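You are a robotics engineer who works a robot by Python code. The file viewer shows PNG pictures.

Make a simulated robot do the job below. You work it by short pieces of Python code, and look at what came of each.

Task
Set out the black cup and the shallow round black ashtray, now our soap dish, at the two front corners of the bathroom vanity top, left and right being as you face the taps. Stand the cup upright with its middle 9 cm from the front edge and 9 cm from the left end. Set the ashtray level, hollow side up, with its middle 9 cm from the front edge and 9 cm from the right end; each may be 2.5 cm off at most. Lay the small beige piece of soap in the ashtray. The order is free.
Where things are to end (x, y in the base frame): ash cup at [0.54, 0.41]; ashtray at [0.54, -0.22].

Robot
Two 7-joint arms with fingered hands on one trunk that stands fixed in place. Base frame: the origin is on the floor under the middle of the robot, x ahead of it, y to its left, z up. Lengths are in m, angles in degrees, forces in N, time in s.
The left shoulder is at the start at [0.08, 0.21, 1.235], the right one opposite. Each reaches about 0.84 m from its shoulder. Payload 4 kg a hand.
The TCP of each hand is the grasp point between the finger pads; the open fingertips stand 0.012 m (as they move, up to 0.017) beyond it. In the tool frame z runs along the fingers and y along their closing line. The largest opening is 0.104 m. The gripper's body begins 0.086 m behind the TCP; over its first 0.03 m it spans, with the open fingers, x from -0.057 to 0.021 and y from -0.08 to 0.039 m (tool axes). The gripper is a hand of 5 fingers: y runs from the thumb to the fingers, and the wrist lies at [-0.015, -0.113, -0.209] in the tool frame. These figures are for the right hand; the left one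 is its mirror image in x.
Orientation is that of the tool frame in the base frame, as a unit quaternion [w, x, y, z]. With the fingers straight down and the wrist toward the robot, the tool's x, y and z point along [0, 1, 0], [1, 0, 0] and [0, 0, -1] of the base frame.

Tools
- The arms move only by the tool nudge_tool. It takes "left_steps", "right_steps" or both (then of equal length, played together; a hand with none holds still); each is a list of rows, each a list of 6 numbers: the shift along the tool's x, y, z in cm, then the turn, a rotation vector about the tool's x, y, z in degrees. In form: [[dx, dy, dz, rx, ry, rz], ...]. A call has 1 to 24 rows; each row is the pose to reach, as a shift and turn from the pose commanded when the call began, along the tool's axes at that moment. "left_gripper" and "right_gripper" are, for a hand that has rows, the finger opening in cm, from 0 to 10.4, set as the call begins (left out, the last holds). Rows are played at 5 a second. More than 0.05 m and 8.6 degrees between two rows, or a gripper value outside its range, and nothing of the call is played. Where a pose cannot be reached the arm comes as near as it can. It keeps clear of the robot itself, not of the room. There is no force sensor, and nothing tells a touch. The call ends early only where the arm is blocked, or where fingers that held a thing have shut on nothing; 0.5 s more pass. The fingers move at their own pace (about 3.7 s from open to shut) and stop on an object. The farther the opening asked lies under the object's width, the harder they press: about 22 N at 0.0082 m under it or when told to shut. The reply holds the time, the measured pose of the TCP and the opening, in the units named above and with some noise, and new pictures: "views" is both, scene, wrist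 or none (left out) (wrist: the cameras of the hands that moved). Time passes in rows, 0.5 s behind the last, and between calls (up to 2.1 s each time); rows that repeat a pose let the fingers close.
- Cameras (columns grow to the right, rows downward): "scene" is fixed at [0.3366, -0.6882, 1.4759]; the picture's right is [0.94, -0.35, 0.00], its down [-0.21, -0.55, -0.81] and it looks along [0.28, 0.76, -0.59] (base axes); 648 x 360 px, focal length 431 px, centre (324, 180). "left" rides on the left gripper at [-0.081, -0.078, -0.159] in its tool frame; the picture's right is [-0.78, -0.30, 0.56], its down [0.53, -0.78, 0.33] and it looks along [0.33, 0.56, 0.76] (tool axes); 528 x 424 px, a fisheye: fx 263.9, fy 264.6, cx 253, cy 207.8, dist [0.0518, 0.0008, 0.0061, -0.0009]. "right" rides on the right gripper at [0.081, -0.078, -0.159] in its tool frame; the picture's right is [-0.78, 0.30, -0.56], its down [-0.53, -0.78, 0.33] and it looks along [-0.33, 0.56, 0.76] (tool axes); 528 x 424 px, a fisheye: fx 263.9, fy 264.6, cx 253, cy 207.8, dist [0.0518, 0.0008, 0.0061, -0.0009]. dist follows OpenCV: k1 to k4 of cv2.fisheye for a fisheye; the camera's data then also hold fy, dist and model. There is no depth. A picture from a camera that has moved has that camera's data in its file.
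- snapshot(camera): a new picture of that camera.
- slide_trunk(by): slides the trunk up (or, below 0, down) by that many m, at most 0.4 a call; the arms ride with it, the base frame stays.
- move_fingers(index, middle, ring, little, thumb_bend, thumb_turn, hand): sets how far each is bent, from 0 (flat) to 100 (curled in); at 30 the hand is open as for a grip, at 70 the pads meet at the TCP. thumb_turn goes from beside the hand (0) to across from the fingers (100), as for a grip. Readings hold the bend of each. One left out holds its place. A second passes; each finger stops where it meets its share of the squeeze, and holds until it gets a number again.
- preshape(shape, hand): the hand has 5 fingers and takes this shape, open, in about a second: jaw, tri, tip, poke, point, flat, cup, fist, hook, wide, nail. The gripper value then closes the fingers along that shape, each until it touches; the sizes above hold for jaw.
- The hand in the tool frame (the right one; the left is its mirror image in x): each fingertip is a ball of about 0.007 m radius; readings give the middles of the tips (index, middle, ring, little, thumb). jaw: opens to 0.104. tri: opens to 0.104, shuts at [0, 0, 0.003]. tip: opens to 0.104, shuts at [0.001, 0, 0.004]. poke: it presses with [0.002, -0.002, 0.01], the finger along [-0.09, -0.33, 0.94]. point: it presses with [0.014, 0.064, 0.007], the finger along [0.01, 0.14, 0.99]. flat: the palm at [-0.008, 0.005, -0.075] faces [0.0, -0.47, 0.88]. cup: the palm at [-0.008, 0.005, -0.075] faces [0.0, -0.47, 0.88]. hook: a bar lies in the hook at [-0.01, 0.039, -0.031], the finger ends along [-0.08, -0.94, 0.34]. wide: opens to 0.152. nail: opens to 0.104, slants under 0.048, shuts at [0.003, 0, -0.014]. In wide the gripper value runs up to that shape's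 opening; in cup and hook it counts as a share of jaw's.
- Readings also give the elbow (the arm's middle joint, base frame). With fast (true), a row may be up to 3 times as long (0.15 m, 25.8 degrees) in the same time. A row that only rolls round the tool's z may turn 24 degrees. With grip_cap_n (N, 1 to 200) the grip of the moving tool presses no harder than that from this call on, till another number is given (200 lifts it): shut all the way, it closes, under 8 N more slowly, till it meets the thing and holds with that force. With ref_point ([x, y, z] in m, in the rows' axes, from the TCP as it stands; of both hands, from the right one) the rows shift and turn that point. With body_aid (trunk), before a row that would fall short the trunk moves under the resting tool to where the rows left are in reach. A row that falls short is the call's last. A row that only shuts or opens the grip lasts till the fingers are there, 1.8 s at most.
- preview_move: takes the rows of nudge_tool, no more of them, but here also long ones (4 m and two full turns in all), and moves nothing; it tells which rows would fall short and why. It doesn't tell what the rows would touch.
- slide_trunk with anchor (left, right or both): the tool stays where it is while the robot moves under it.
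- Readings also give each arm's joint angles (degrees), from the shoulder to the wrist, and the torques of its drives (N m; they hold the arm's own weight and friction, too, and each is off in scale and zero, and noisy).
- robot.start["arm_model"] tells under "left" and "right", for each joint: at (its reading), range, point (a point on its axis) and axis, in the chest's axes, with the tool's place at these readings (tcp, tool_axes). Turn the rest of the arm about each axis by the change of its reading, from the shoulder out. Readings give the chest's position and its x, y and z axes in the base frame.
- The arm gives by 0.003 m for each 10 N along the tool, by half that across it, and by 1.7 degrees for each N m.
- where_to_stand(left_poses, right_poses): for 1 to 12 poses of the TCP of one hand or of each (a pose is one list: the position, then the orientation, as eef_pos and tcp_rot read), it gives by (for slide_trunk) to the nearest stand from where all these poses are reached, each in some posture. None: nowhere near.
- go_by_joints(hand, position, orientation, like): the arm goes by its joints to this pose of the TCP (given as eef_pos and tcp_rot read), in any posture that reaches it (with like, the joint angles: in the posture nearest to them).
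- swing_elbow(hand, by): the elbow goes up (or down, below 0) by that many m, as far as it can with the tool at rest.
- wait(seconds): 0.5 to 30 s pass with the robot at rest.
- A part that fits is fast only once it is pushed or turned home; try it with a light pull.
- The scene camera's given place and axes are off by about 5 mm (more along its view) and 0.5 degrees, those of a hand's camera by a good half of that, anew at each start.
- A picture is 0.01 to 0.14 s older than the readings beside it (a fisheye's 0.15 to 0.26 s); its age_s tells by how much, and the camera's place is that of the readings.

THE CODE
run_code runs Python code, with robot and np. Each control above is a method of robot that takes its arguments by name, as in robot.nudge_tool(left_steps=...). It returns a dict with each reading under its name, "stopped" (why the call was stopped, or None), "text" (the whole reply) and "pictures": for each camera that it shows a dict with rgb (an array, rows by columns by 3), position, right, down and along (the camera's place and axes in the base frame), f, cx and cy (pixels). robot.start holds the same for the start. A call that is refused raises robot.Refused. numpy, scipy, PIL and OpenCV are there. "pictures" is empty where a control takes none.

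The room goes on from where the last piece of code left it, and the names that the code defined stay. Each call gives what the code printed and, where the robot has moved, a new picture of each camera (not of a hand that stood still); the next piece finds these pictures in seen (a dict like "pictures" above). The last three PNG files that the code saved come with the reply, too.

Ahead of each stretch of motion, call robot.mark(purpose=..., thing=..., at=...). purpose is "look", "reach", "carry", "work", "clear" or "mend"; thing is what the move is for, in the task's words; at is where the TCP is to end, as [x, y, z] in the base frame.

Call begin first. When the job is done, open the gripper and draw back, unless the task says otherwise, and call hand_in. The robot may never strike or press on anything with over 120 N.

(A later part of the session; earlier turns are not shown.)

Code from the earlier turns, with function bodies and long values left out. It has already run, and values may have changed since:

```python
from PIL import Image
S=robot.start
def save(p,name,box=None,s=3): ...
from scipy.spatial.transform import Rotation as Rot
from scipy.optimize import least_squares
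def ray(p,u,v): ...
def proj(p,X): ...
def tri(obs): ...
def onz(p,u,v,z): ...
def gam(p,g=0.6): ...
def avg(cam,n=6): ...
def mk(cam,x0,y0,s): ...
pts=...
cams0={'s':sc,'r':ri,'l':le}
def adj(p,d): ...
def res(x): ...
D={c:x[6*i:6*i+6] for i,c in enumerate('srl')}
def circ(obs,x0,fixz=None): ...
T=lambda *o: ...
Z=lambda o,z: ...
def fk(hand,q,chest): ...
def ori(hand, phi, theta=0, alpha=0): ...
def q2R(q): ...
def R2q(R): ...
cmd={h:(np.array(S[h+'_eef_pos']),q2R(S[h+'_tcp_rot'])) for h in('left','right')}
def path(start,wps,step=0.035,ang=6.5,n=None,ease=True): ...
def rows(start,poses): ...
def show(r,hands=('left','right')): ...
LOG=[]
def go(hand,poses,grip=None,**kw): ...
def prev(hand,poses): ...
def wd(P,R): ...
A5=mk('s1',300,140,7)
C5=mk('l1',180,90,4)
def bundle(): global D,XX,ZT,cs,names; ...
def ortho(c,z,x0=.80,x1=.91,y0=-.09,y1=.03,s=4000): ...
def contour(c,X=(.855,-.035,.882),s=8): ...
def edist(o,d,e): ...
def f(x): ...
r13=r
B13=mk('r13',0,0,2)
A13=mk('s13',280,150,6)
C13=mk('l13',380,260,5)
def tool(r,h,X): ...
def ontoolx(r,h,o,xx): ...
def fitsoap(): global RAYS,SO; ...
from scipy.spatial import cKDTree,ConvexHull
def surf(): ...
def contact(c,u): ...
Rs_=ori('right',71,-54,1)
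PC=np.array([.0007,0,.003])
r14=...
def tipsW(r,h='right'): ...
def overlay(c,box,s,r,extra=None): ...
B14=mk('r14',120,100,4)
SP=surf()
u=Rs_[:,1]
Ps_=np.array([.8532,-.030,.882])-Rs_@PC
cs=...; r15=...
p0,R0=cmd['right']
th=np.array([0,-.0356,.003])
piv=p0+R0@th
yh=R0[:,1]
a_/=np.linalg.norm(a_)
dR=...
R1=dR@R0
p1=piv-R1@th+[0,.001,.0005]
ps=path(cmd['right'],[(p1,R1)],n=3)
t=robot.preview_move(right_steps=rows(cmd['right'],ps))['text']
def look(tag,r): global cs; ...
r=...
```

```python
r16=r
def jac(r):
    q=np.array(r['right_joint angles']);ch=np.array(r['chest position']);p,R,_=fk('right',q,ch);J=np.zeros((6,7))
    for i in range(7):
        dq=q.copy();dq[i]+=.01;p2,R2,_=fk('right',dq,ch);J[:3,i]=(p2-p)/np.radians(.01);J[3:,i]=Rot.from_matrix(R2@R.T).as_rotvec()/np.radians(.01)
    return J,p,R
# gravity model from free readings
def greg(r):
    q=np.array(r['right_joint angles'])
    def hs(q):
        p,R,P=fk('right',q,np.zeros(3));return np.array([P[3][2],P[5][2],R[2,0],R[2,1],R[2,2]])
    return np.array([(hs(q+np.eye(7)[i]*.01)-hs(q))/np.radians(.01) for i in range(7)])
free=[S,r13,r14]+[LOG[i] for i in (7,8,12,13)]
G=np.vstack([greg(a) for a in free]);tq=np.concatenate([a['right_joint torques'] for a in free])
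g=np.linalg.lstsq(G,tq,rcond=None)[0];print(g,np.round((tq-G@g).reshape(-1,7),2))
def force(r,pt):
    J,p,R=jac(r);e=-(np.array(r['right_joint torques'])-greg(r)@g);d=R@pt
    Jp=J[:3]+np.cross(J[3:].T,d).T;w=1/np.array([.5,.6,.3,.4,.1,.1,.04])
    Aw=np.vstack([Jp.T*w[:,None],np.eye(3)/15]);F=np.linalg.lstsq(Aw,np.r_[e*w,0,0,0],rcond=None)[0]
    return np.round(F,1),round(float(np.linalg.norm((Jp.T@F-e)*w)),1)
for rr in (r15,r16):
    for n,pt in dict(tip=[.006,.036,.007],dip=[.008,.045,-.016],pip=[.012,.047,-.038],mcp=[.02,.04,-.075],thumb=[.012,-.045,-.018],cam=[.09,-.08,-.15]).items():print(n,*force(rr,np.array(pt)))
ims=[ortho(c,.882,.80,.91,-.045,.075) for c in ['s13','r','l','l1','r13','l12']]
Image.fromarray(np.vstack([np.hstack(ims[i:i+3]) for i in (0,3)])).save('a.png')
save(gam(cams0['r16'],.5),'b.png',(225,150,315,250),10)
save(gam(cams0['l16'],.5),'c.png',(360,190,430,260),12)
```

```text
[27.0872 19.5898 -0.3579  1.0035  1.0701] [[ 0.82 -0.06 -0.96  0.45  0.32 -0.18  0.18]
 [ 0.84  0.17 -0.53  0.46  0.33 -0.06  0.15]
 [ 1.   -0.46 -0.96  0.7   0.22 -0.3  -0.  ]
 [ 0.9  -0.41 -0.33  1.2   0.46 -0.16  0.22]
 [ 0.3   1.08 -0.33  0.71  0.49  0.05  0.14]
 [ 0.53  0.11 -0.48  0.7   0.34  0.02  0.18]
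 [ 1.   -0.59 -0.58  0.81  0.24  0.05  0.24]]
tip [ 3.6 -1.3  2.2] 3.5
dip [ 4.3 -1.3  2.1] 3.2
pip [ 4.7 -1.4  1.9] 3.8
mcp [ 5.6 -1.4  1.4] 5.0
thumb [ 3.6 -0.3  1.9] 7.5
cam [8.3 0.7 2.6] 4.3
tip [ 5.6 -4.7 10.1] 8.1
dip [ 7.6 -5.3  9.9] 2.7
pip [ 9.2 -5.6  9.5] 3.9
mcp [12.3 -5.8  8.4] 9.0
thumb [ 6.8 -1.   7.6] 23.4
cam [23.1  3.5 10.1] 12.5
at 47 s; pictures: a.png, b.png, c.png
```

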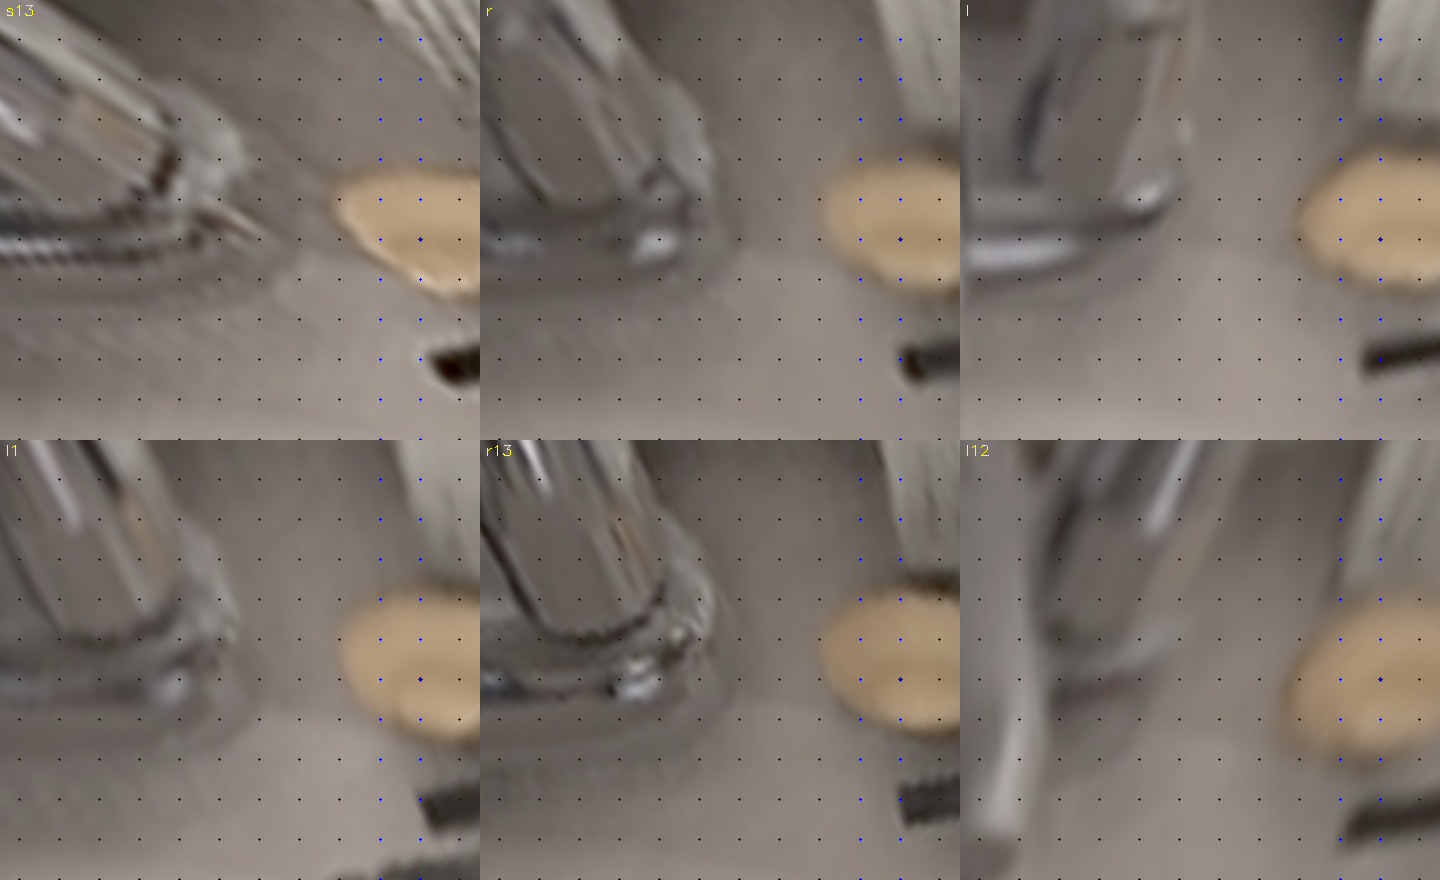

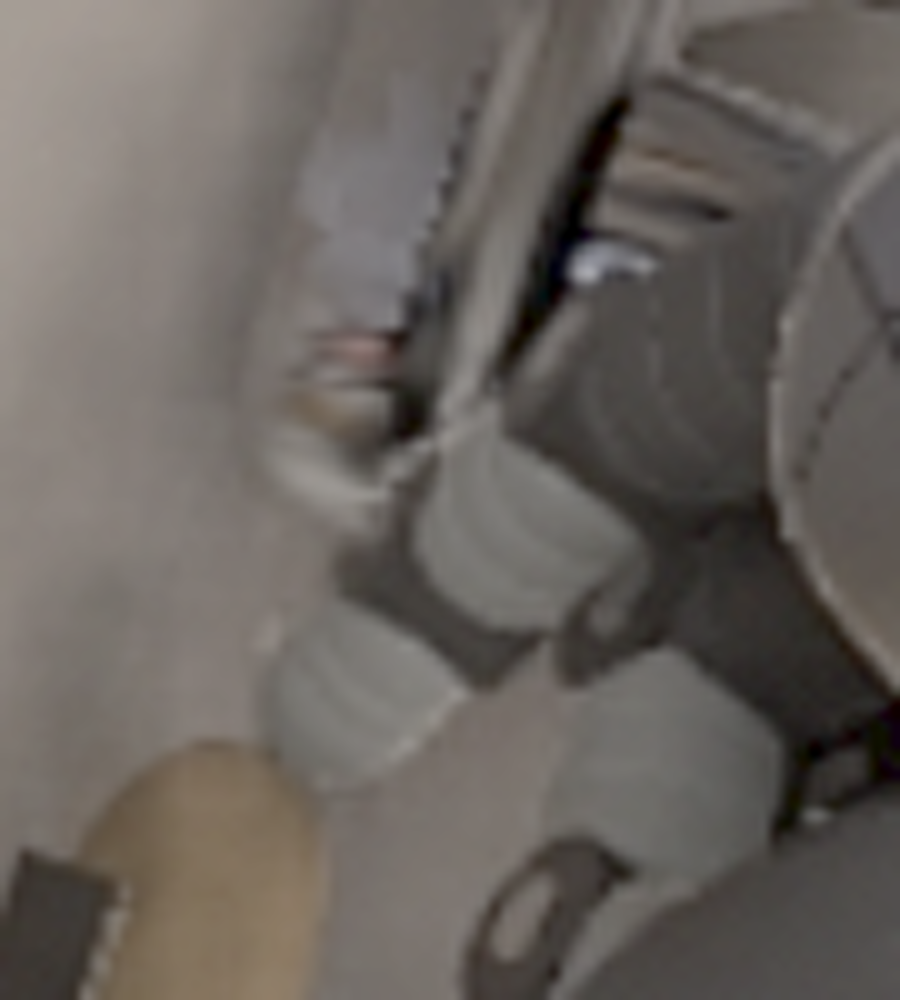

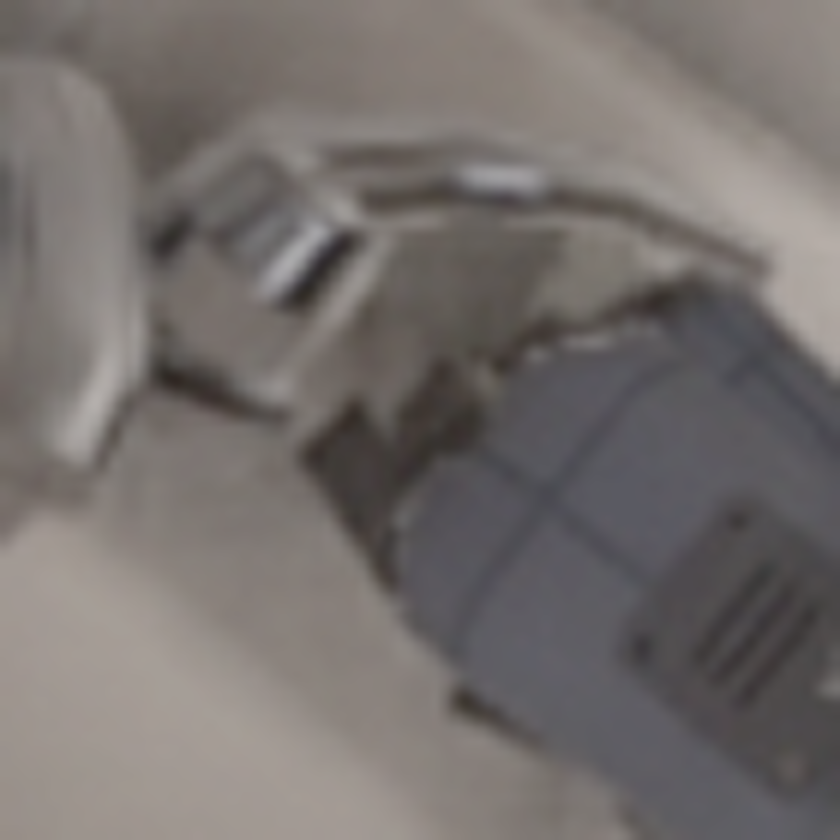

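```python
Bq=mk('r16',225,150,10)
def toW(r,X):return np.array(r['right_eef_pos'])+q2R(r['right_tcp_rot'])@X
K={}
for n,(uv,xx) in dict(tip=((350,700),0),dip=((440,580),.002),pip=((570,470),.005),mcp=((830,340),.011)).items():
    K[n]=ontoolx(r16,'right',Bq(*uv),xx);print(n,K[n],toW(r15,K[n]),toW(r16,K[n]))
for n,uv,xx in [('dip corner',(335,560),.848),('base end top',(440,440),.866),('base end foot',(265,470),.855),('base end',(370,530),.868),('soap tip',(220,742),.855),('soap bottom',(82,850),.853),('soap top',(325,900),.856),('tip',(350,700),.862),('rod',(70,868),.823)]:
    o_,d_=ray(cs['r16'],*Bq(*uv)[1:]);print(n,o_+d_*(xx-o_[0])/d_[0])
# index joints of the (mirrored) left hand on the cup, seen by two cameras
print(tool(LOG[0],'left',T(mk('r1',60,100,7)(403,42),C5(243,386))[0]),tool(LOG[0],'left',T(mk('r1',60,100,7)(330,18),C5(184,360),A5(530,185))[0]))
print(tool(r13,'right',T(C13(662,325),B13(544,364))[0]),tool(r13,'right',T(C13(722,312),B13(565,353))[0]))
save(gam(cams0['s16'],.5),'b.png',(405,145,465,205),14)
```

```text
tip [0.     0.0313 0.0007] [0.8613 0.0002 0.8873] [ 0.8595 -0.0024  0.8868]
dip [ 0.002   0.0375 -0.0113] [0.8529 0.0094 0.8927] [0.8506 0.007  0.8911]
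pip [ 0.005   0.0376 -0.0309] [0.8361 0.0149 0.9017] [0.8333 0.0127 0.8989]
mcp [ 0.011   0.0268 -0.0666] [0.8018 0.0147 0.9175] [0.7984 0.0126 0.9135]
dip corner [0.848  0.0048 0.883 ]
base end top [0.866  0.0242 0.8852]
base end foot [0.855  0.0125 0.8738]
base end [0.868  0.0149 0.8821]
soap tip [ 0.855  -0.0105  0.8787]
soap bottom [ 0.853  -0.0229  0.872 ]
soap top [ 0.856  -0.0194  0.8911]
tip [ 0.862  -0.0017  0.8865]
rod [ 0.823  -0.0297  0.8775]
[-0.0105  0.0548 -0.0088] [-0.0154  0.0426 -0.0359]
[ 0.0058  0.0601 -0.0107] [ 0.0118  0.0484 -0.0357]
at 47 s; pictures: b.png
```

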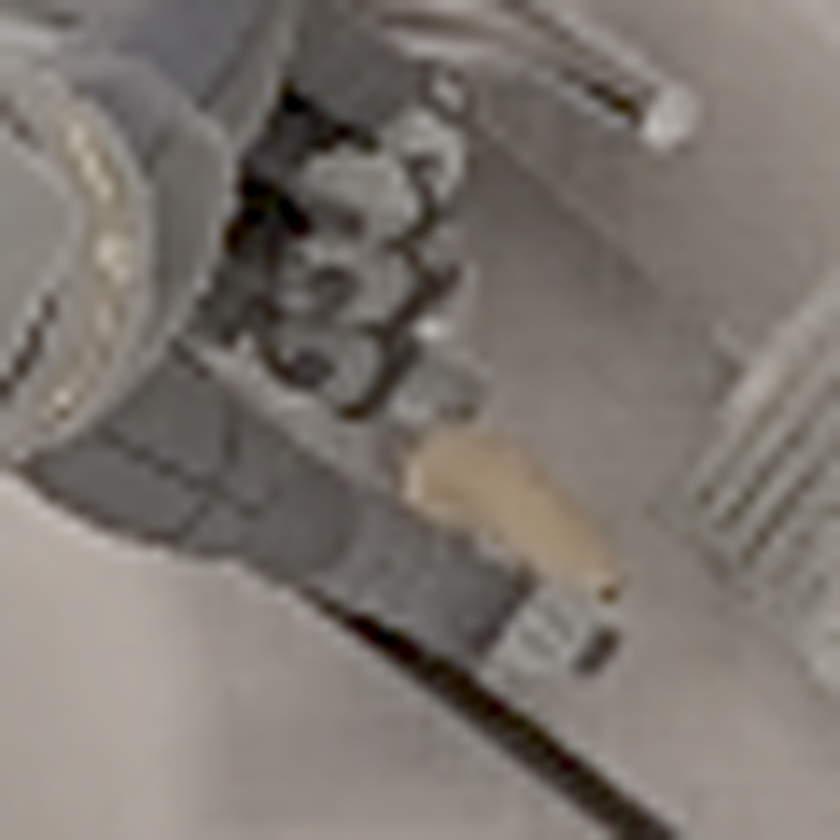

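```python
def ori2(psi,slope,roll):
    y=np.array([np.cos(np.radians(psi))*np.cos(np.radians(slope)),np.sin(np.radians(psi))*np.cos(np.radians(slope)),np.sin(np.radians(slope))])
    a=np.cross(y,[0,0,1.]);a/=np.linalg.norm(a);dn=np.cross(y,a)
    z=a*np.sin(np.radians(roll))+dn*np.cos(np.radians(roll))
    return np.c_[np.cross(y,z),y,z]
R2=ori2(76,-2.3,55.5);print(R2)
idx=np.array([-.0004,.030,.0038])
p2=np.array([.8585,-.0075,.881])+[.0012,0,-.0005]-R2@idx
print(p2,wd(p2,R2),cmd['right'][0])
ps=[(p2+[0,.002,.0055],R2),(p2+[0,.001,.005],R2),(p2+[0,0,.003],R2),(p2+[0,0,.001],R2),(p2,R2)]
t=robot.preview_move(right_steps=rows(cmd['right'],ps))['text'];print(t)
if t.startswith('every') and R2[2,2]<0 and R2[2,0]<0:
    robot.mark(purpose='mend',thing='piece of soap',at=[float(v) for v in p2])
    r=go('right',ps,4.6,grip_cap_n=6);look('17',r);r17=r
    for n,pt in dict(tip=[.006,.032,.007],dip=[.008,.041,-.012],thumb=[.012,-.045,-.018]).items():print(n,*force(r,np.array(pt)))
```

```text
[[-0.5576  0.2417  0.7941]
 [ 0.1049  0.9695 -0.2214]
 [-0.8235 -0.0401 -0.5659]]
[ 0.8492 -0.0357  0.8835] [0.594 1.019] [ 0.8497 -0.028   0.8816]
every row is in reach
right fingertips at the last pose, as now bent (base frame): [[0.859, -0.005, 0.882], [0.814, -0.03, 0.918], [0.816, -0.033, 0.936], [0.816, -0.034, 0.95], [0.841, -0.071, 0.884]]
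t 49.2 stopped None chest [0.0028, 0.0014, 1.0547]
right [0.8464, -0.0352, 0.8832] err [-0.0028  0.0005 -0.0003] [-0.2 -0.   0.1] w 0.0459 
 q [-4.7, 82.0, -52.4, 15.1, 70.2, -31.4, -90.8] elb [0.3761, -0.2022, 1.002] 
 tq [0.44, 20.66, 0.32, 5.22, 0.35, 0.85, 0.05] 
 bend [51.0, 93.0, 95.0, 96.0, 51.0, 100.0] tips [[0.0007, 0.03, 0.0042], [-0.0092, -0.004, -0.0474], [-0.0246, -0.0069, -0.0561], [-0.0357, -0.0078, -0.0626], [0.0006, -0.0313, 0.0032]]
[[ 0.8565 -0.007   0.879 ]
 [ 0.8411 -0.0662  0.8822]]
tip [ 4.6  1.4 -0.9] 3.7
dip [ 4.6  1.4 -0.8] 3.7
thumb [ 4.6  1.3 -1.2] 4.4
at 49 s; pictures: scene, right, a.png
```

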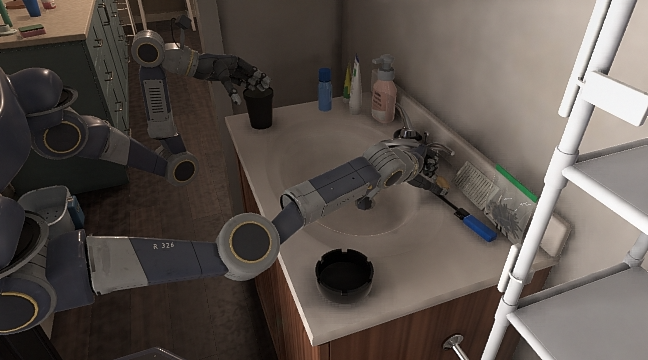

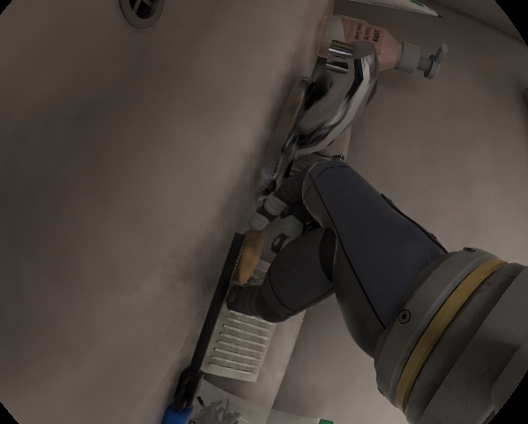

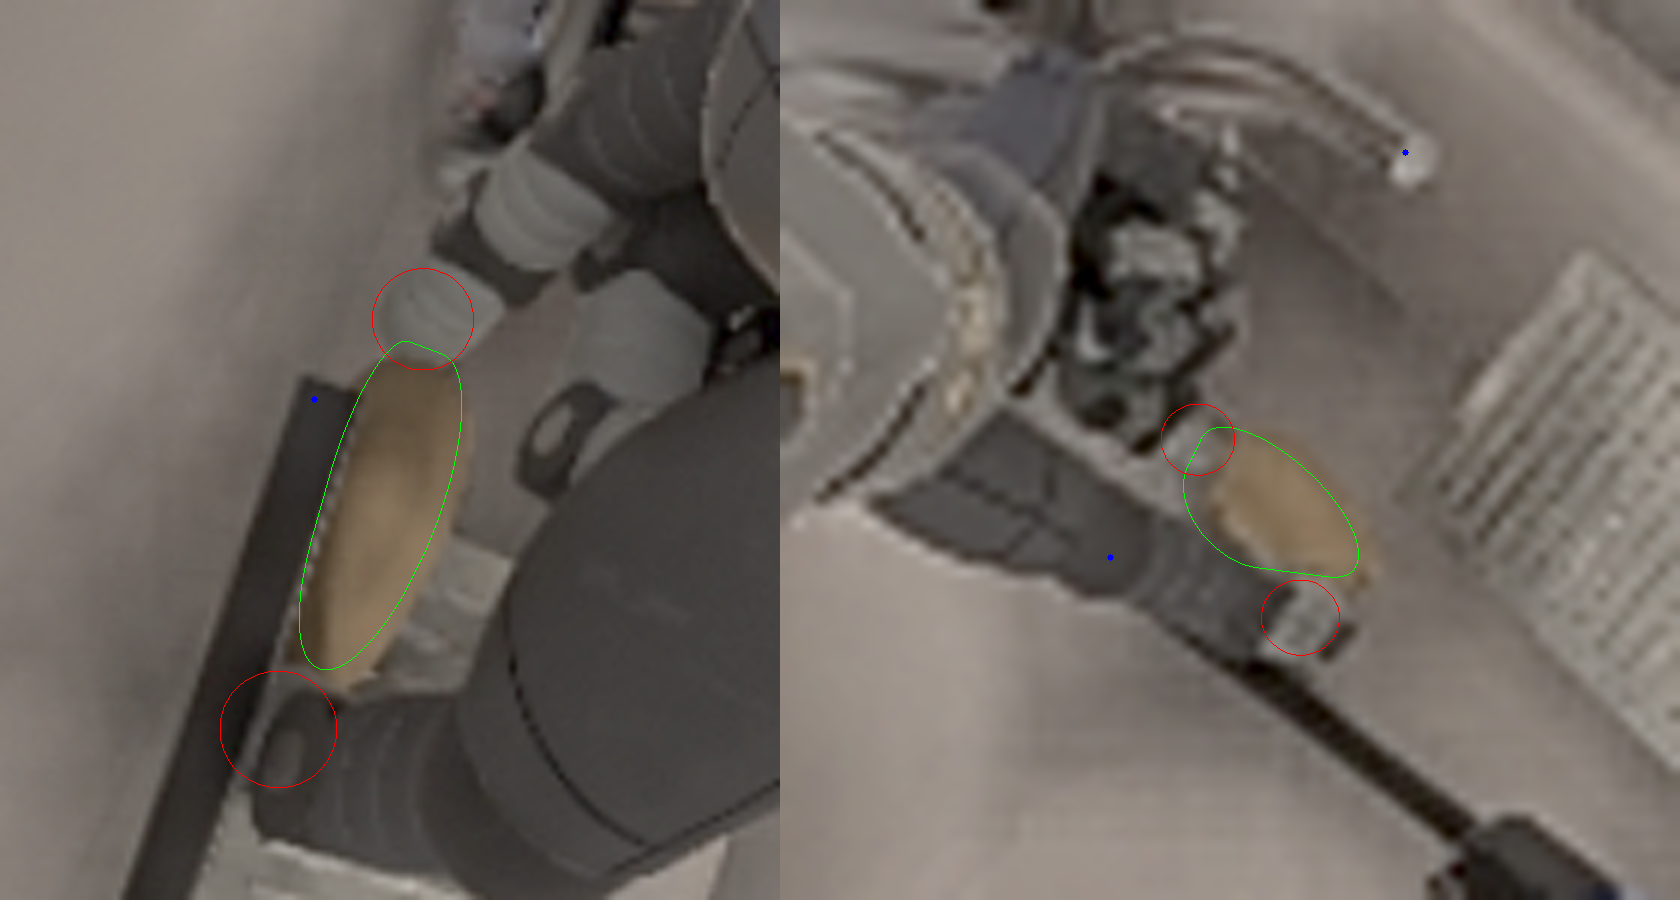

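```python
p3=p2+[.0025,.001,.001]
robot.mark(purpose='reach',thing='piece of soap',at=[float(v) for v in p3])
r=go('right',[(p3,R2)])
r=go('right',[(p3,R2)],0,grip_cap_n=5);look('18',r);r18=r
for n,pt in dict(dip=[.008,.041,-.012],thumb=[.012,-.045,-.018]).items():print(n,*force(r,np.array(pt)))
```

```text
t 49.8 stopped None chest [0.0028, 0.0016, 1.0547]
right [0.8488, -0.0334, 0.8838] err [-0.0029  0.0013 -0.0007] [-0.1 -0.   0. ] w 0.0459 
 q [-5.8, 82.8, -51.5, 12.5, 71.4, -31.2, -93.1] elb [0.3773, -0.1953, 1.0052] 
 tq [1.07, 20.81, 0.6, 5.47, 0.33, 1.02, 0.06] 
 bend [51.0, 93.0, 95.0, 96.0, 51.0, 100.0] tips [[0.0007, 0.03, 0.0042], [-0.0092, -0.004, -0.0474], [-0.0246, -0.0069, -0.0561], [-0.0357, -0.0078, -0.0626], [0.0006, -0.0313, 0.0032]]
t 50.9 stopped None chest [0.0027, 0.0015, 1.0547]
right [0.8487, -0.0337, 0.8838] err [-0.003   0.001  -0.0007] [-0.1 -0.   0. ] w 0.0412 
 q [-5.7, 82.8, -51.5, 12.6, 71.4, -31.2, -93.0] elb [0.3773, -0.1953, 1.0052] 
 tq [0.56, 20.8, 0.22, 5.01, 0.39, 0.89, -0.01] 
 bend [54.0, 96.0, 98.0, 99.0, 53.0, 100.0] tips [[-0.0003, 0.027, 0.0036], [-0.0092, -0.004, -0.0528], [-0.0252, -0.0067, -0.0592], [-0.0359, -0.0071, -0.0656], [0.0001, -0.0293, 0.0031]]
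[[ 0.8582 -0.0084  0.8809]
 [ 0.844  -0.0628  0.8832]]
dip [ 4.1  1.5 -0.8] 3.2
thumb [ 3.5  1.2 -0.9] 4.5
at 51 s; pictures: scene, right, a.png
```

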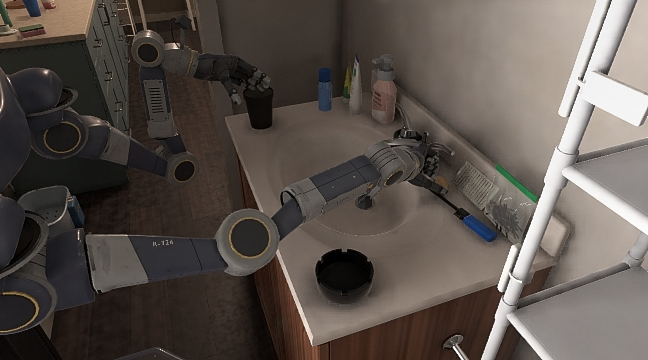

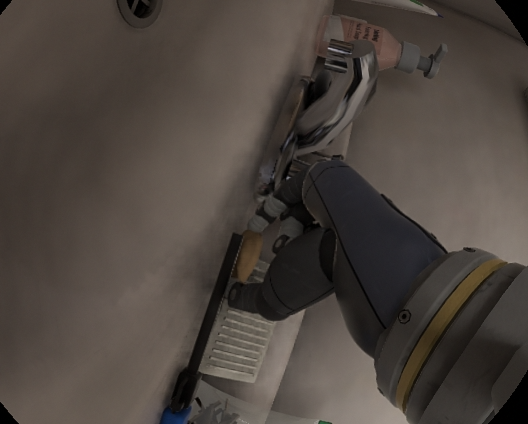

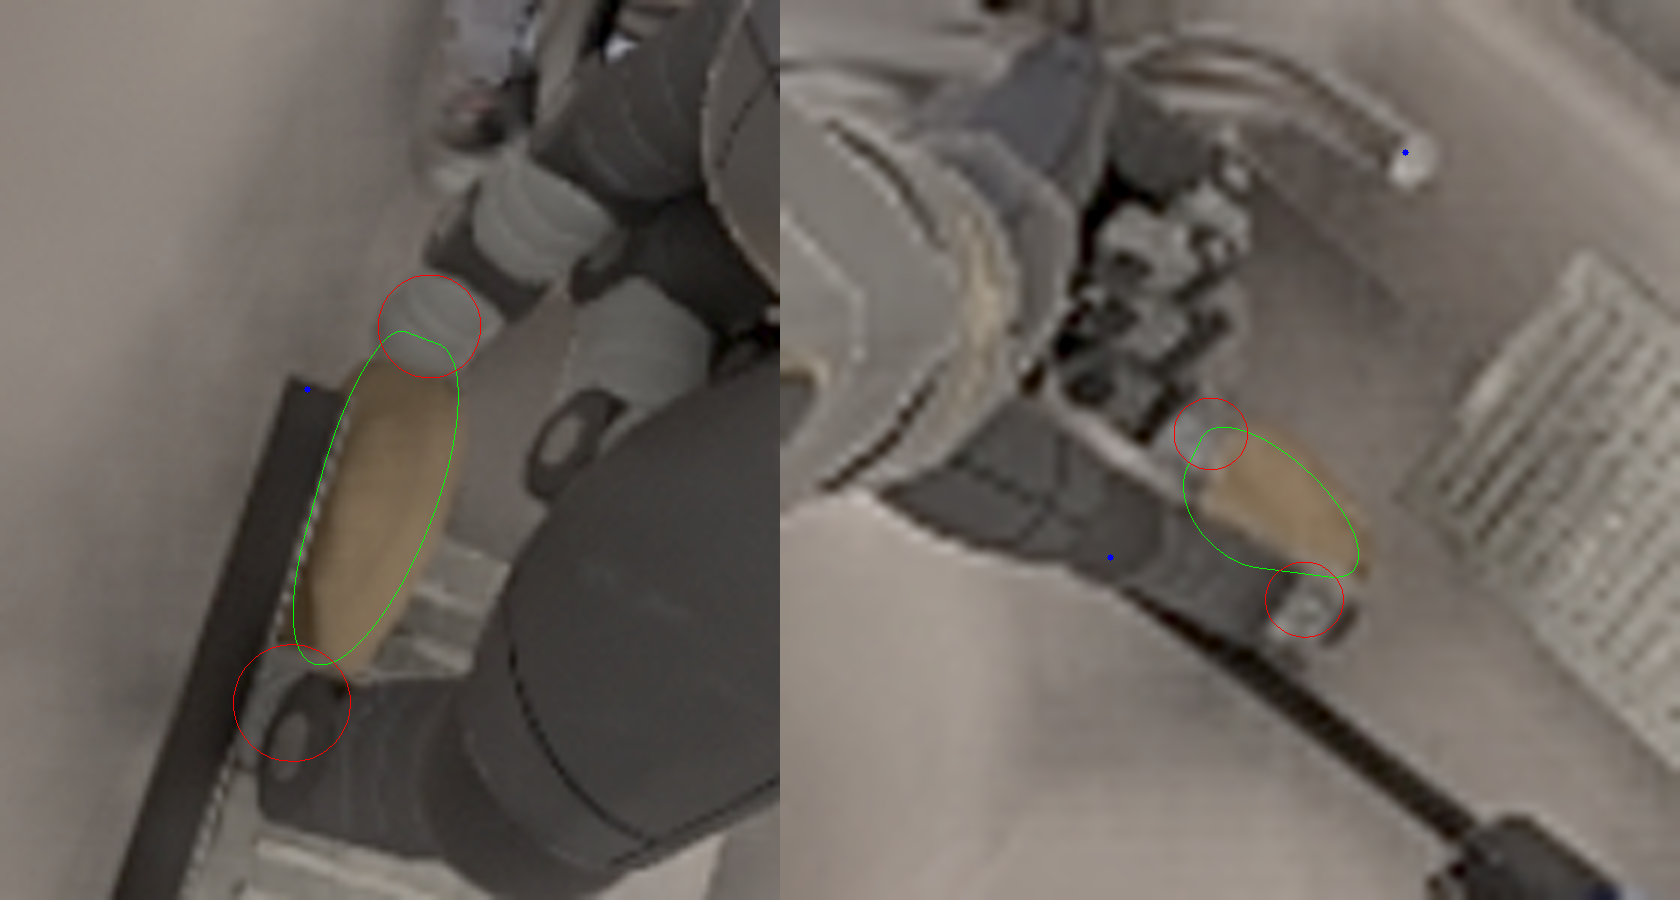

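```python
robot.mark(purpose='carry',thing='piece of soap',at=[.54,-.218,.892])
ps=[(p3+np.array(d),R2) for d in [(0,-.001,.004),(-.002,-.003,.011),(-.006,-.007,.019),(-.013,-.013,.027),(-.02,-.02,.033)]]
r=go('right',ps);look('19',r);r19=r
```

```text
t 52.5 stopped None chest [0.0029, 0.0014, 1.0545]
right [0.8294, -0.0539, 0.9172] err [-0.0023  0.0008 -0.0003] [-0.1 -0.   0. ] w 0.0411 
 q [4.2, 82.1, -59.8, 30.9, 67.2, -36.6, -78.0] elb [0.3715, -0.2473, 1.0037] 
 tq [0.48, 20.49, 2.23, 3.84, 0.25, 1.09, -0.04] 
 bend [54.0, 100.0, 100.0, 100.0, 53.0, 100.0] tips [[-0.0003, 0.027, 0.0036], [-0.0093, -0.0028, -0.0575], [-0.0249, -0.0055, -0.0642], [-0.0375, -0.0061, -0.0686], [0.0001, -0.0293, 0.0031]]
[[ 0.8389 -0.0286  0.9143]
 [ 0.8247 -0.083   0.9166]]
at 53 s; pictures: scene, right, a.png
```

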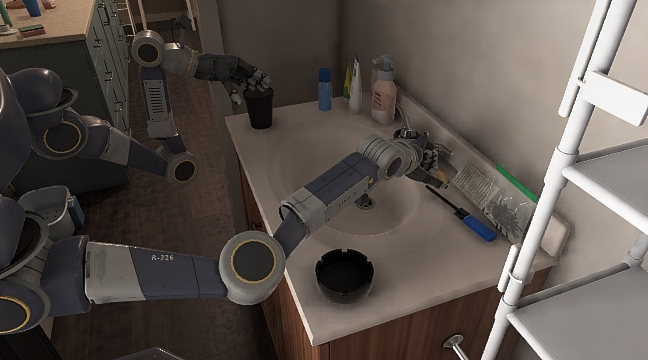

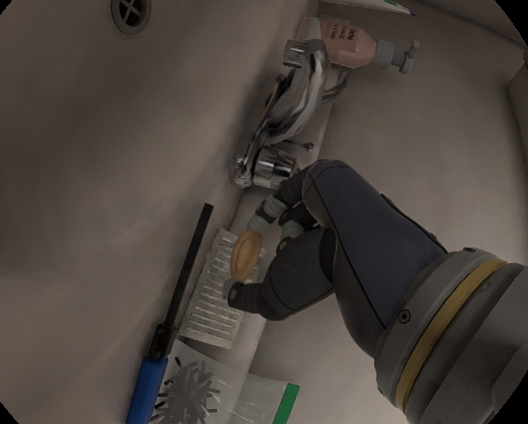

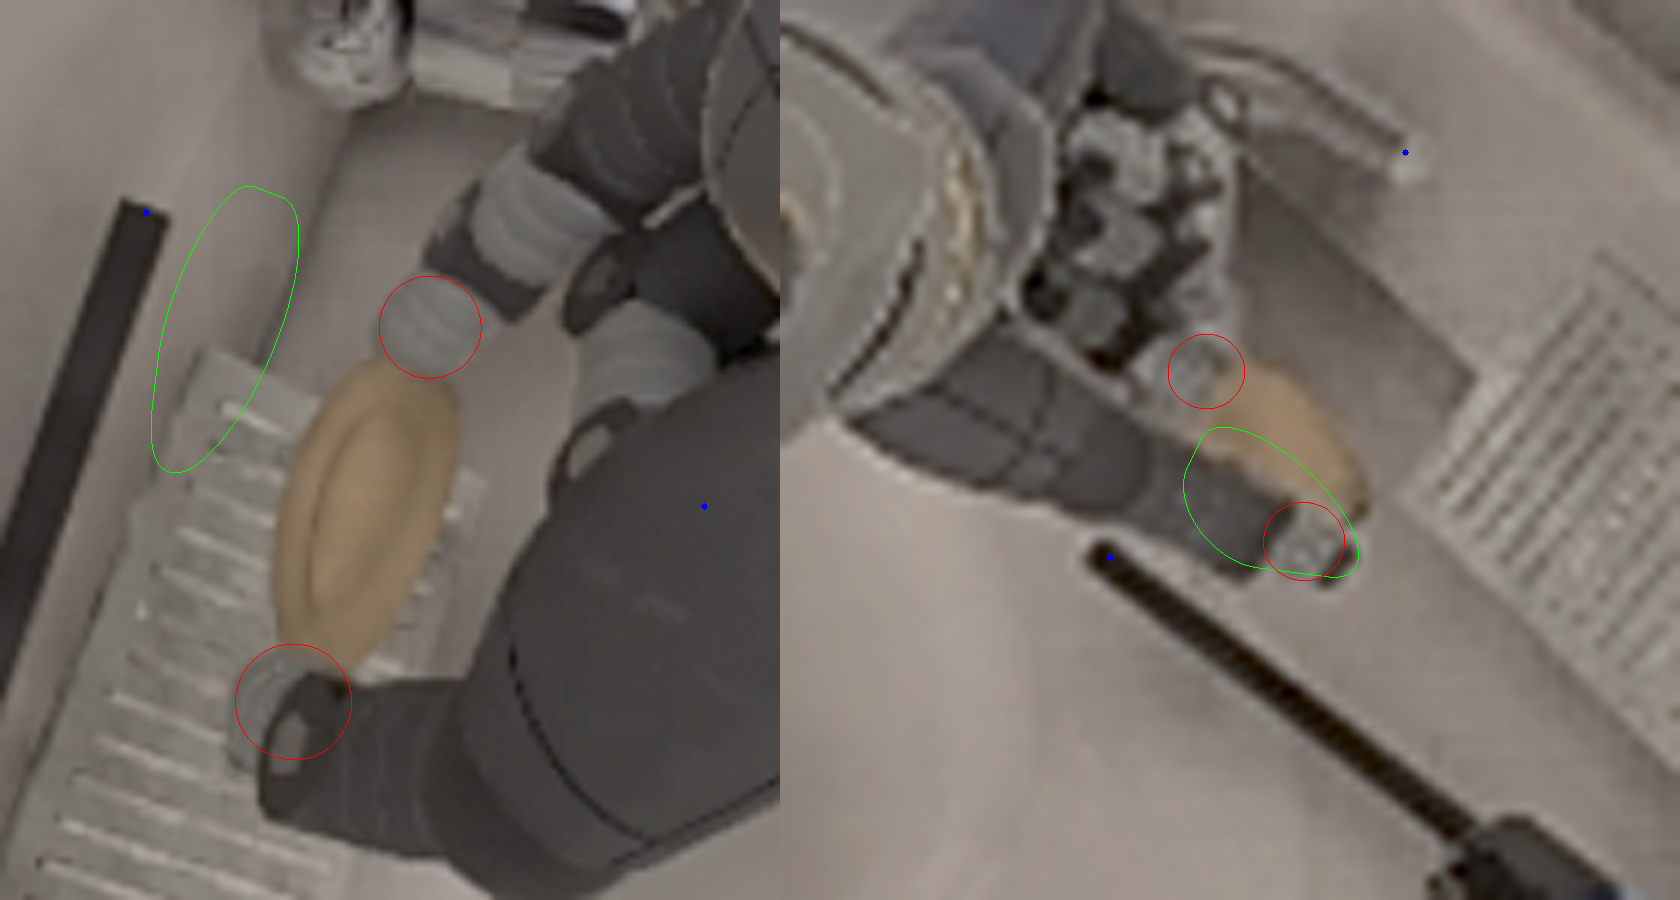

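```python
Bz=mk('r19',185,170,6)
for xx in(.009,.011,.013):print('thumb disc',ontoolx(r19,'right',Bz(287,742),xx))
for n,uv,xx in [('dip',(485,265),.002),('pip',(568,190),.005),('ttip',(272,705),0),('itip',(430,325),0),('soap',(365,520),.001),('tmcp',(500,765),.008)]:print(n,ontoolx(r19,'right',Bz(*uv),xx))
B12=mk('r12',160-220,140,3)
outer=[A13(215,720),A13(290,615),A13(440,598),A13(558,720),A13(490,825),A13(300,828),B13(400,571),B13(480,570),B13(349,650),B13(400,746),B13(490,742),B12(752,330),B12(810,200),B12(980,162),B12(785,450)]
inner=[B12(775,330),B12(825,212),B12(970,178),B12(800,440),B12(880,512),B12(1050,218),B13(353,650),B13(405,742),B13(490,737),B13(410,574)]
floor=[A13(240,745),A13(290,690),A13(380,670),A13(470,690),A13(525,745)]
oc=circ(outer,[.54,-.22,.905,.05]);print(oc);print(circ(inner,[.54,-.22,.905,.05],oc[0][2]))
def ff(q):return [np.hypot(*(Z(o,q[0])[:2]-oc[0][:2]))-q[1] for o in floor]
o=least_squares(ff,[.875,.04]);print('floor',o.x,o.fun)
print(circ([A13(245,860),A13(310,905),A13(390,918),A13(470,898),A13(525,850)],[.54,-.22,.87,.044],.869))
```

```text
thumb disc [ 0.009  -0.0401 -0.0169]
thumb disc [ 0.011  -0.0413 -0.021 ]
thumb disc [ 0.013  -0.0424 -0.025 ]
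dip [ 0.002   0.0307 -0.0104]
pip [ 0.005   0.0324 -0.0304]
ttip [ 0.     -0.0292  0.0085]
itip [-0.      0.0269  0.0031]
soap [ 0.001  -0.005  -0.0003]
tmcp [ 0.008  -0.0446 -0.0549]
(array([ 0.5381, -0.2174,  0.9059,  0.0503]), array([ 0.4, -1.9, -1. , -0.8, -0.9, -0.7,  0.2, -0.1,  1.1,  0.6,  0.8,  0. ,  0.2,  1.9,  0.1]))
(array([ 0.5374, -0.2178,  0.8966,  0.047 ]), array([-1.4, -0.4, -0.2, -0.6, -1.7, -0.5,  2.8,  0.4,  0.9,  0.7]))
floor [0.8744 0.0462] [ 0.0003  0.0009 -0.0006  0.0001 -0.0008]
(array([ 0.5379, -0.2125,  0.87  ,  0.0492]), array([-0.1,  0.1, -0. , -0.1,  0. ]))
at 53 s; pictures: none, as the robot has not moved
```

```python
def caps(L):
    L=np.array(L);return np.vstack([np.linspace(L[i],L[i+1],10) for i in range(len(L)-1)])
HM=np.vstack([caps([[0,-.0315,.003,.008],[.002,-.043,-.020,.0095],[.007,-.045,-.055,.011]]),caps([[0,.030,.004,.007],[.002,.034,-.0105,.008],[.005,.035,-.0305,.009],[.011,.027,-.067,.011]])])
SPt=tool(r18,'right',SP[::60]+[.002,-.003,0]);SPt=np.vstack([SPt,tool(r18,'right',np.array([[.856,-.030,.8725],[.856,-.04,.873]]))])
def ev(R,q):
    P=HM[:,:3]@R.T+q;rad=np.hypot(P[:,0],P[:,1])
    dr=np.maximum(.046-rad,rad-.051);dz=P[:,2]-.905
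    d=np.where((dr>0)&(dz>0),np.hypot(dr,dz),np.maximum(dr,dz))-HM[:,3]
    Q=SPt@R.T+q
    return min(d.min(),.046-np.hypot(Q[:,0],Q[:,1]).max()),(P[:,2]-HM[:,3]).min()-.874,Q[:,2].min()-.874
for roll in (15,25,35):
    for slope in (-35,-28,-20,0,20,30,40):
        R=ori2(90,slope,roll);found=None
        for z_ in np.arange(.885,.92,.001):
            if min(ev(R,np.array([0,0,z_]))[1:])<.0015:continue
            c=max(((ev(R,np.array([x_,y_,z_]))[0],x_,y_) for x_ in np.arange(-.002,.016,.003) for y_ in np.arange(-.02,.025,.001)))
            if c[0]>=.0025:found=np.array([c[1],c[2],z_]);break
        print(roll,slope,found,np.round(ev(R,found),4))
```

```text
15 -35 [ 0.001 -0.015  0.903] [0.0033 0.0016 0.01  ]
15 -28 [ 0.004 -0.01   0.901] [0.0025 0.0025 0.0094]
15 -20 [ 0.004 -0.005  0.901] [0.0028 0.0061 0.0112]
15 0 [0.004 0.002 0.901] [0.0025 0.0161 0.0098]
15 20 [0.004 0.012 0.907] [0.0026 0.0115 0.0112]
15 30 [0.007 0.02  0.905] [0.0026 0.0047 0.0073]
15 40 [0.01  0.02  0.915] [0.0025 0.0105 0.0162]
25 -35 [ 0.004 -0.015  0.904] [0.0026 0.0028 0.0116]
25 -28 [ 0.01  -0.01   0.902] [0.0028 0.0037 0.0112]
25 -20 [ 0.007 -0.005  0.902] [0.0027 0.0073 0.0129]
25 0 [0.004 0.002 0.902] [0.0026 0.0173 0.0127]
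25 20 [0.007 0.013 0.908] [0.0032 0.0127 0.0142]
25 30 [0.01  0.019 0.908] [0.0027 0.0079 0.0122]
25 40 [0.007 0.021 0.917] [0.0025 0.0127 0.0198]
35 -35 [ 0.007 -0.014  0.908] [0.0026 0.0071 0.0162]
35 -28 [ 0.007 -0.013  0.903] [0.003  0.005  0.0128]
35 -20 [ 0.01  -0.006  0.904] [0.0027 0.0097 0.0159]
35 0 [0.007 0.002 0.904] [0.0031 0.0195 0.0167]
35 20 [0.013 0.013 0.908] [0.0032 0.0129 0.0165]
35 30 [0.013 0.017 0.912] [0.0026 0.0121 0.0182]
Traceback (most recent call last):
  File "code39", line 19, in <module>
    print(roll,slope,found,np.round(ev(R,found),4))
                                    ~~^^^^^^^^^
  File "code39", line 7, in ev
    P=HM[:,:3]@R.T+q;rad=np.hypot(P[:,0],P[:,1])
      ~~~~~~~~~~~~^~
TypeError: unsupported operand type(s) for +: 'float' and 'NoneType'
at 53 s; pictures: none, as the robot has not moved
```

```python
AC=np.array([.538,-.2175,0])
R4=ori2(28,-4,17)
yh=np.r_[R4[:2,1],0];yh/=np.linalg.norm(yh);a_=np.cross(yh,[0,0,1.])
for z_ in (.901,.898,.896,.894,.892):
    c=max(((ev(R4,a_*x_+yh*y_+[0,0,z_])[0],x_,y_) for x_ in np.arange(-.002,.012,.001) for y_ in np.arange(-.01,.01,.0005)));print(z_,np.round(c,4),np.round(ev(R4,np.array([0,0,z_]))[2],4))
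p4=AC+a_*.003+yh*.0015+[.0017,0.0005,.897]
ps=path(cmd['right'],[(np.array([.765,-.15,.945]),ori2(66,-3,46)),(p4+[.045,.003,.052],ori2(32,-4,20)),(p4+[0,0,.024],R4)],step=.026,ang=5);print(len(ps))
t=robot.preview_move(right_steps=rows(cmd['right'],ps+[(p4,R4)]))['text'];print(t)
if t.startswith('every'):
    robot.mark(purpose='carry',thing='piece of soap',at=[float(v) for v in p4])
    r=go('right',ps);r20=r
    cams0.update(s20=avg('scene',2),r20=avg('right',2),l20=avg('left',2));cs={c:adj(cams0[c],D[c[0]]) for c in cams0}
    save(gam(cams0['s20']),'a.png',(295,220,395,320),8)
    save(gam(cams0['r20']),'b.png',(160,170,340,350),5)
    save(gam(cams0['l20']),'c.png',(428,350,528,424),8)
    print(tipsW(r)[[0,4]])
```

```text
0.901 [0.003  0.003  0.0005] 0.011
0.898 [0.002 0.004 0.001] 0.008
0.896 [0.0014 0.007  0.0015] 0.006
0.894 [0.0007 0.006  0.0015] 0.004
0.892 [0.0001 0.007  0.002 ] 0.002
19
every row is in reach
right fingertips at the last pose, as now bent (base frame): [[0.564, -0.208, 0.891], [0.537, -0.211, 0.954], [0.542, -0.224, 0.966], [0.547, -0.233, 0.974], [0.515, -0.233, 0.896]]
t 57.4 stopped None chest [0.0033, -0.0, 1.0561]
right [0.5405, -0.2189, 0.9202] err [-0.0019  0.     -0.0008] [ 0.1 -0.2  0.1] w 0.041 
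 q [44.7, 75.6, -59.3, 99.9, 54.8, -93.0, 6.2] elb [0.2734, -0.4257, 0.9695] 
 tq [0.53, 13.91, 3.62, 1.6, -0.33, 0.56, 0.01] 
 bend [54.0, 100.0, 100.0, 100.0, 53.0, 100.0] tips [[-0.0003, 0.027, 0.0036], [-0.0093, -0.0028, -0.0575], [-0.0252, -0.0049, -0.0644], [-0.0375, -0.0061, -0.0686], [0.0001, -0.0293, 0.0031]]
[[ 0.5647 -0.2075  0.9151]
 [ 0.5149 -0.2335  0.9191]]
at 57 s; pictures: scene, right, a.png, b.png, c.png
```

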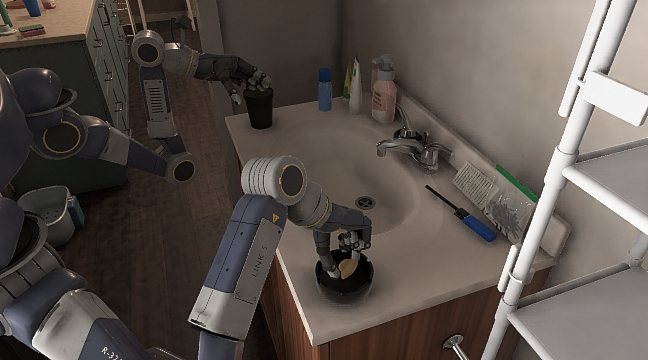

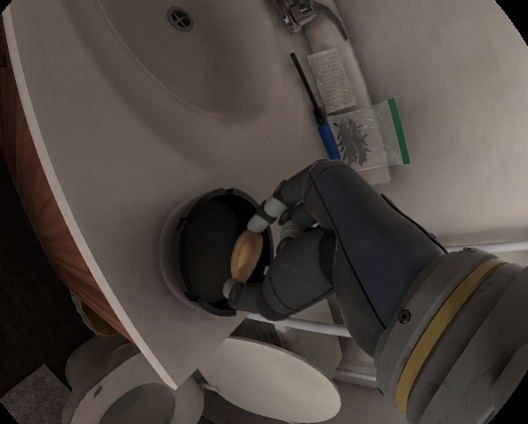

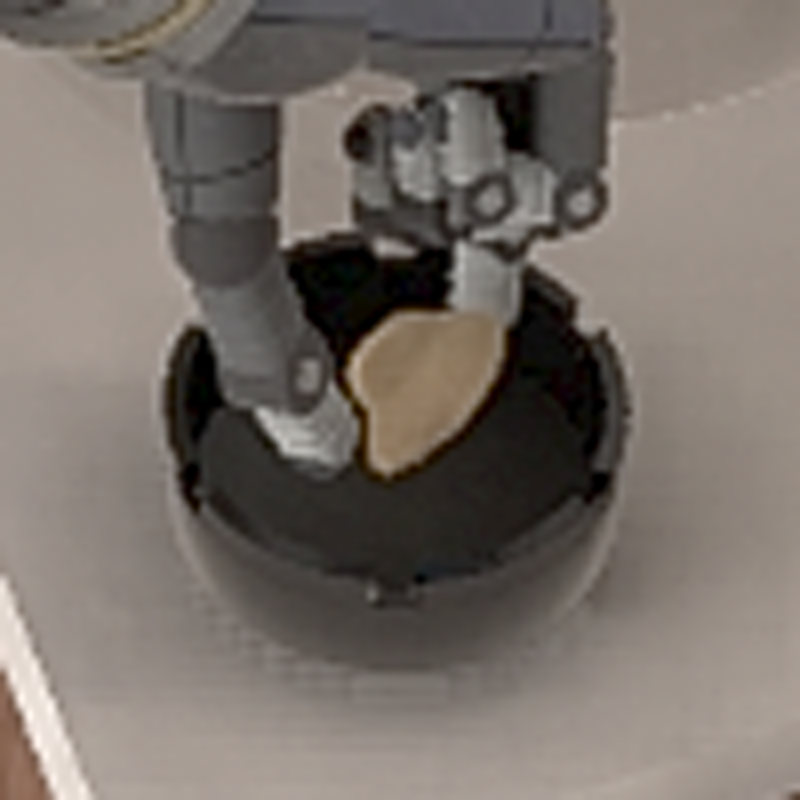

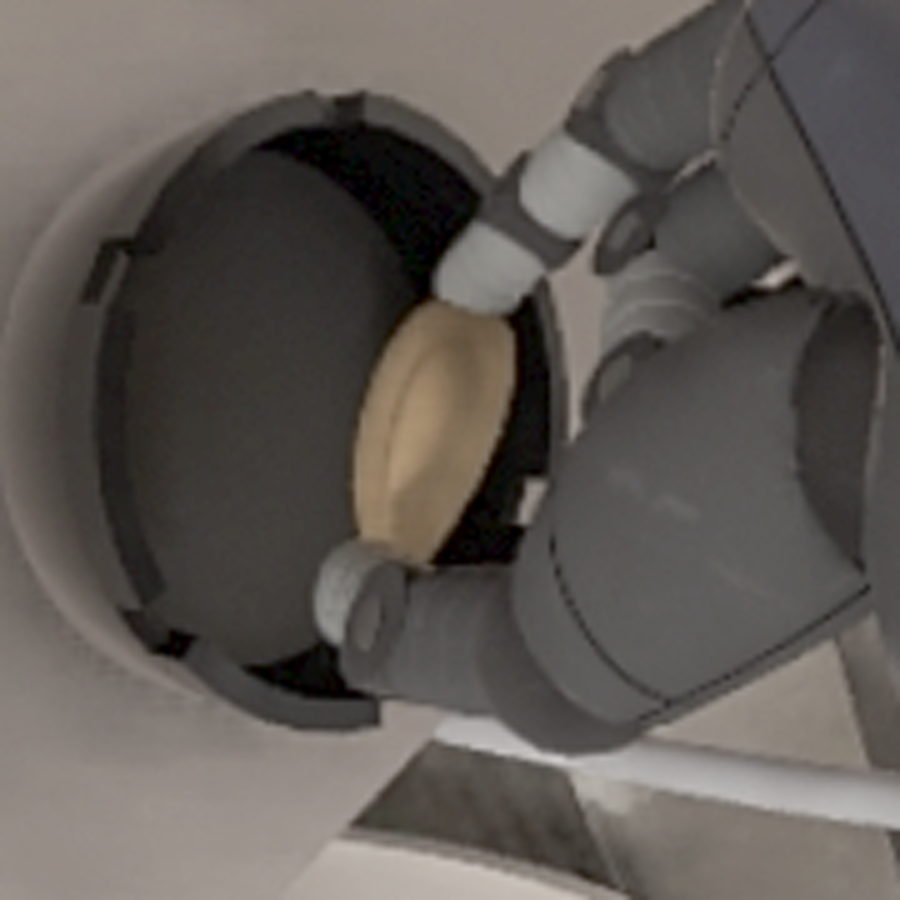

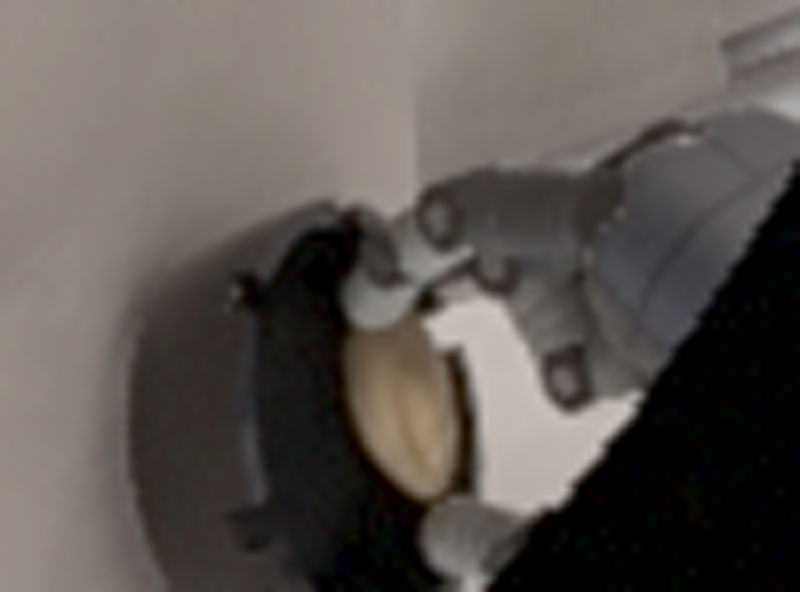

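```python
B20=mk('r20',160,170,5)
cc=circ([B20(135,255),B20(180,195),B20(280,130),B20(400,135),B20(470,190),B20(550,400),B20(125,420),B20(160,585),B20(240,665),B20(330,698)],[.538,-.2175,.905,.046],.904);print(cc)
c0=np.r_[cc[0][:2],0];print((c0-AC)@yh,(c0-AC)@a_)
if abs((c0-AC)@yh)<.005:
    p5=AC+yh*((c0-AC)@yh*.7+.0022)+a_*.005+[.0017,.0002,.893]
    p0=cmd['right'][0]
    ps=[(p5+[0,0,h],R4) for h in (.021,.013,.006,.002,0)]
    r=go('right',ps);r21=r
    cams0.update(s21=avg('scene',2),r21=avg('right',2));cs={c:adj(cams0[c],D[c[0]]) for c in cams0}
    save(gam(cams0['s21']),'a.png',(295,220,395,320),8)
    save(gam(cams0['r21']),'b.png',(160,170,340,350),5)
    print(force(r20,np.zeros(3)),force(r,np.zeros(3)))
```

```text
(array([ 0.5405, -0.2166,  0.9008,  0.0465]), array([ 2.2,  0.8, -0.7, -0.8, -0.9,  1.4, -1.3,  0.1, -0.8, -0. ]))
0.0026065612063993046 0.00036352866905797873
t 58.8 stopped None chest [0.0029, 0.0001, 1.0558]
right [0.544, -0.2187, 0.8948] err [-0.0016  0.0011  0.0018] [-0.1 -0.5 -0. ] w 0.0396 
 q [46.1, 72.6, -62.8, 100.4, 52.2, -89.4, 6.1] elb [0.2648, -0.4261, 0.9583] 
 tq [1.0, 12.8, 3.1, 1.62, -0.27, 0.34, 0.01] 
 bend [55.0, 100.0, 100.0, 100.0, 53.0, 100.0] tips [[-0.0002, 0.0251, 0.0039], [-0.0093, -0.0028, -0.0575], [-0.0252, -0.0049, -0.0644], [-0.0375, -0.0061, -0.0686], [0.0008, -0.028, 0.0035]]
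(array([ 1.5, -1. ,  1.9]), 3.8) (array([ 1.4, -0.6,  3.9]), 4.1)
at 59 s; pictures: scene, right, a.png, b.png
```

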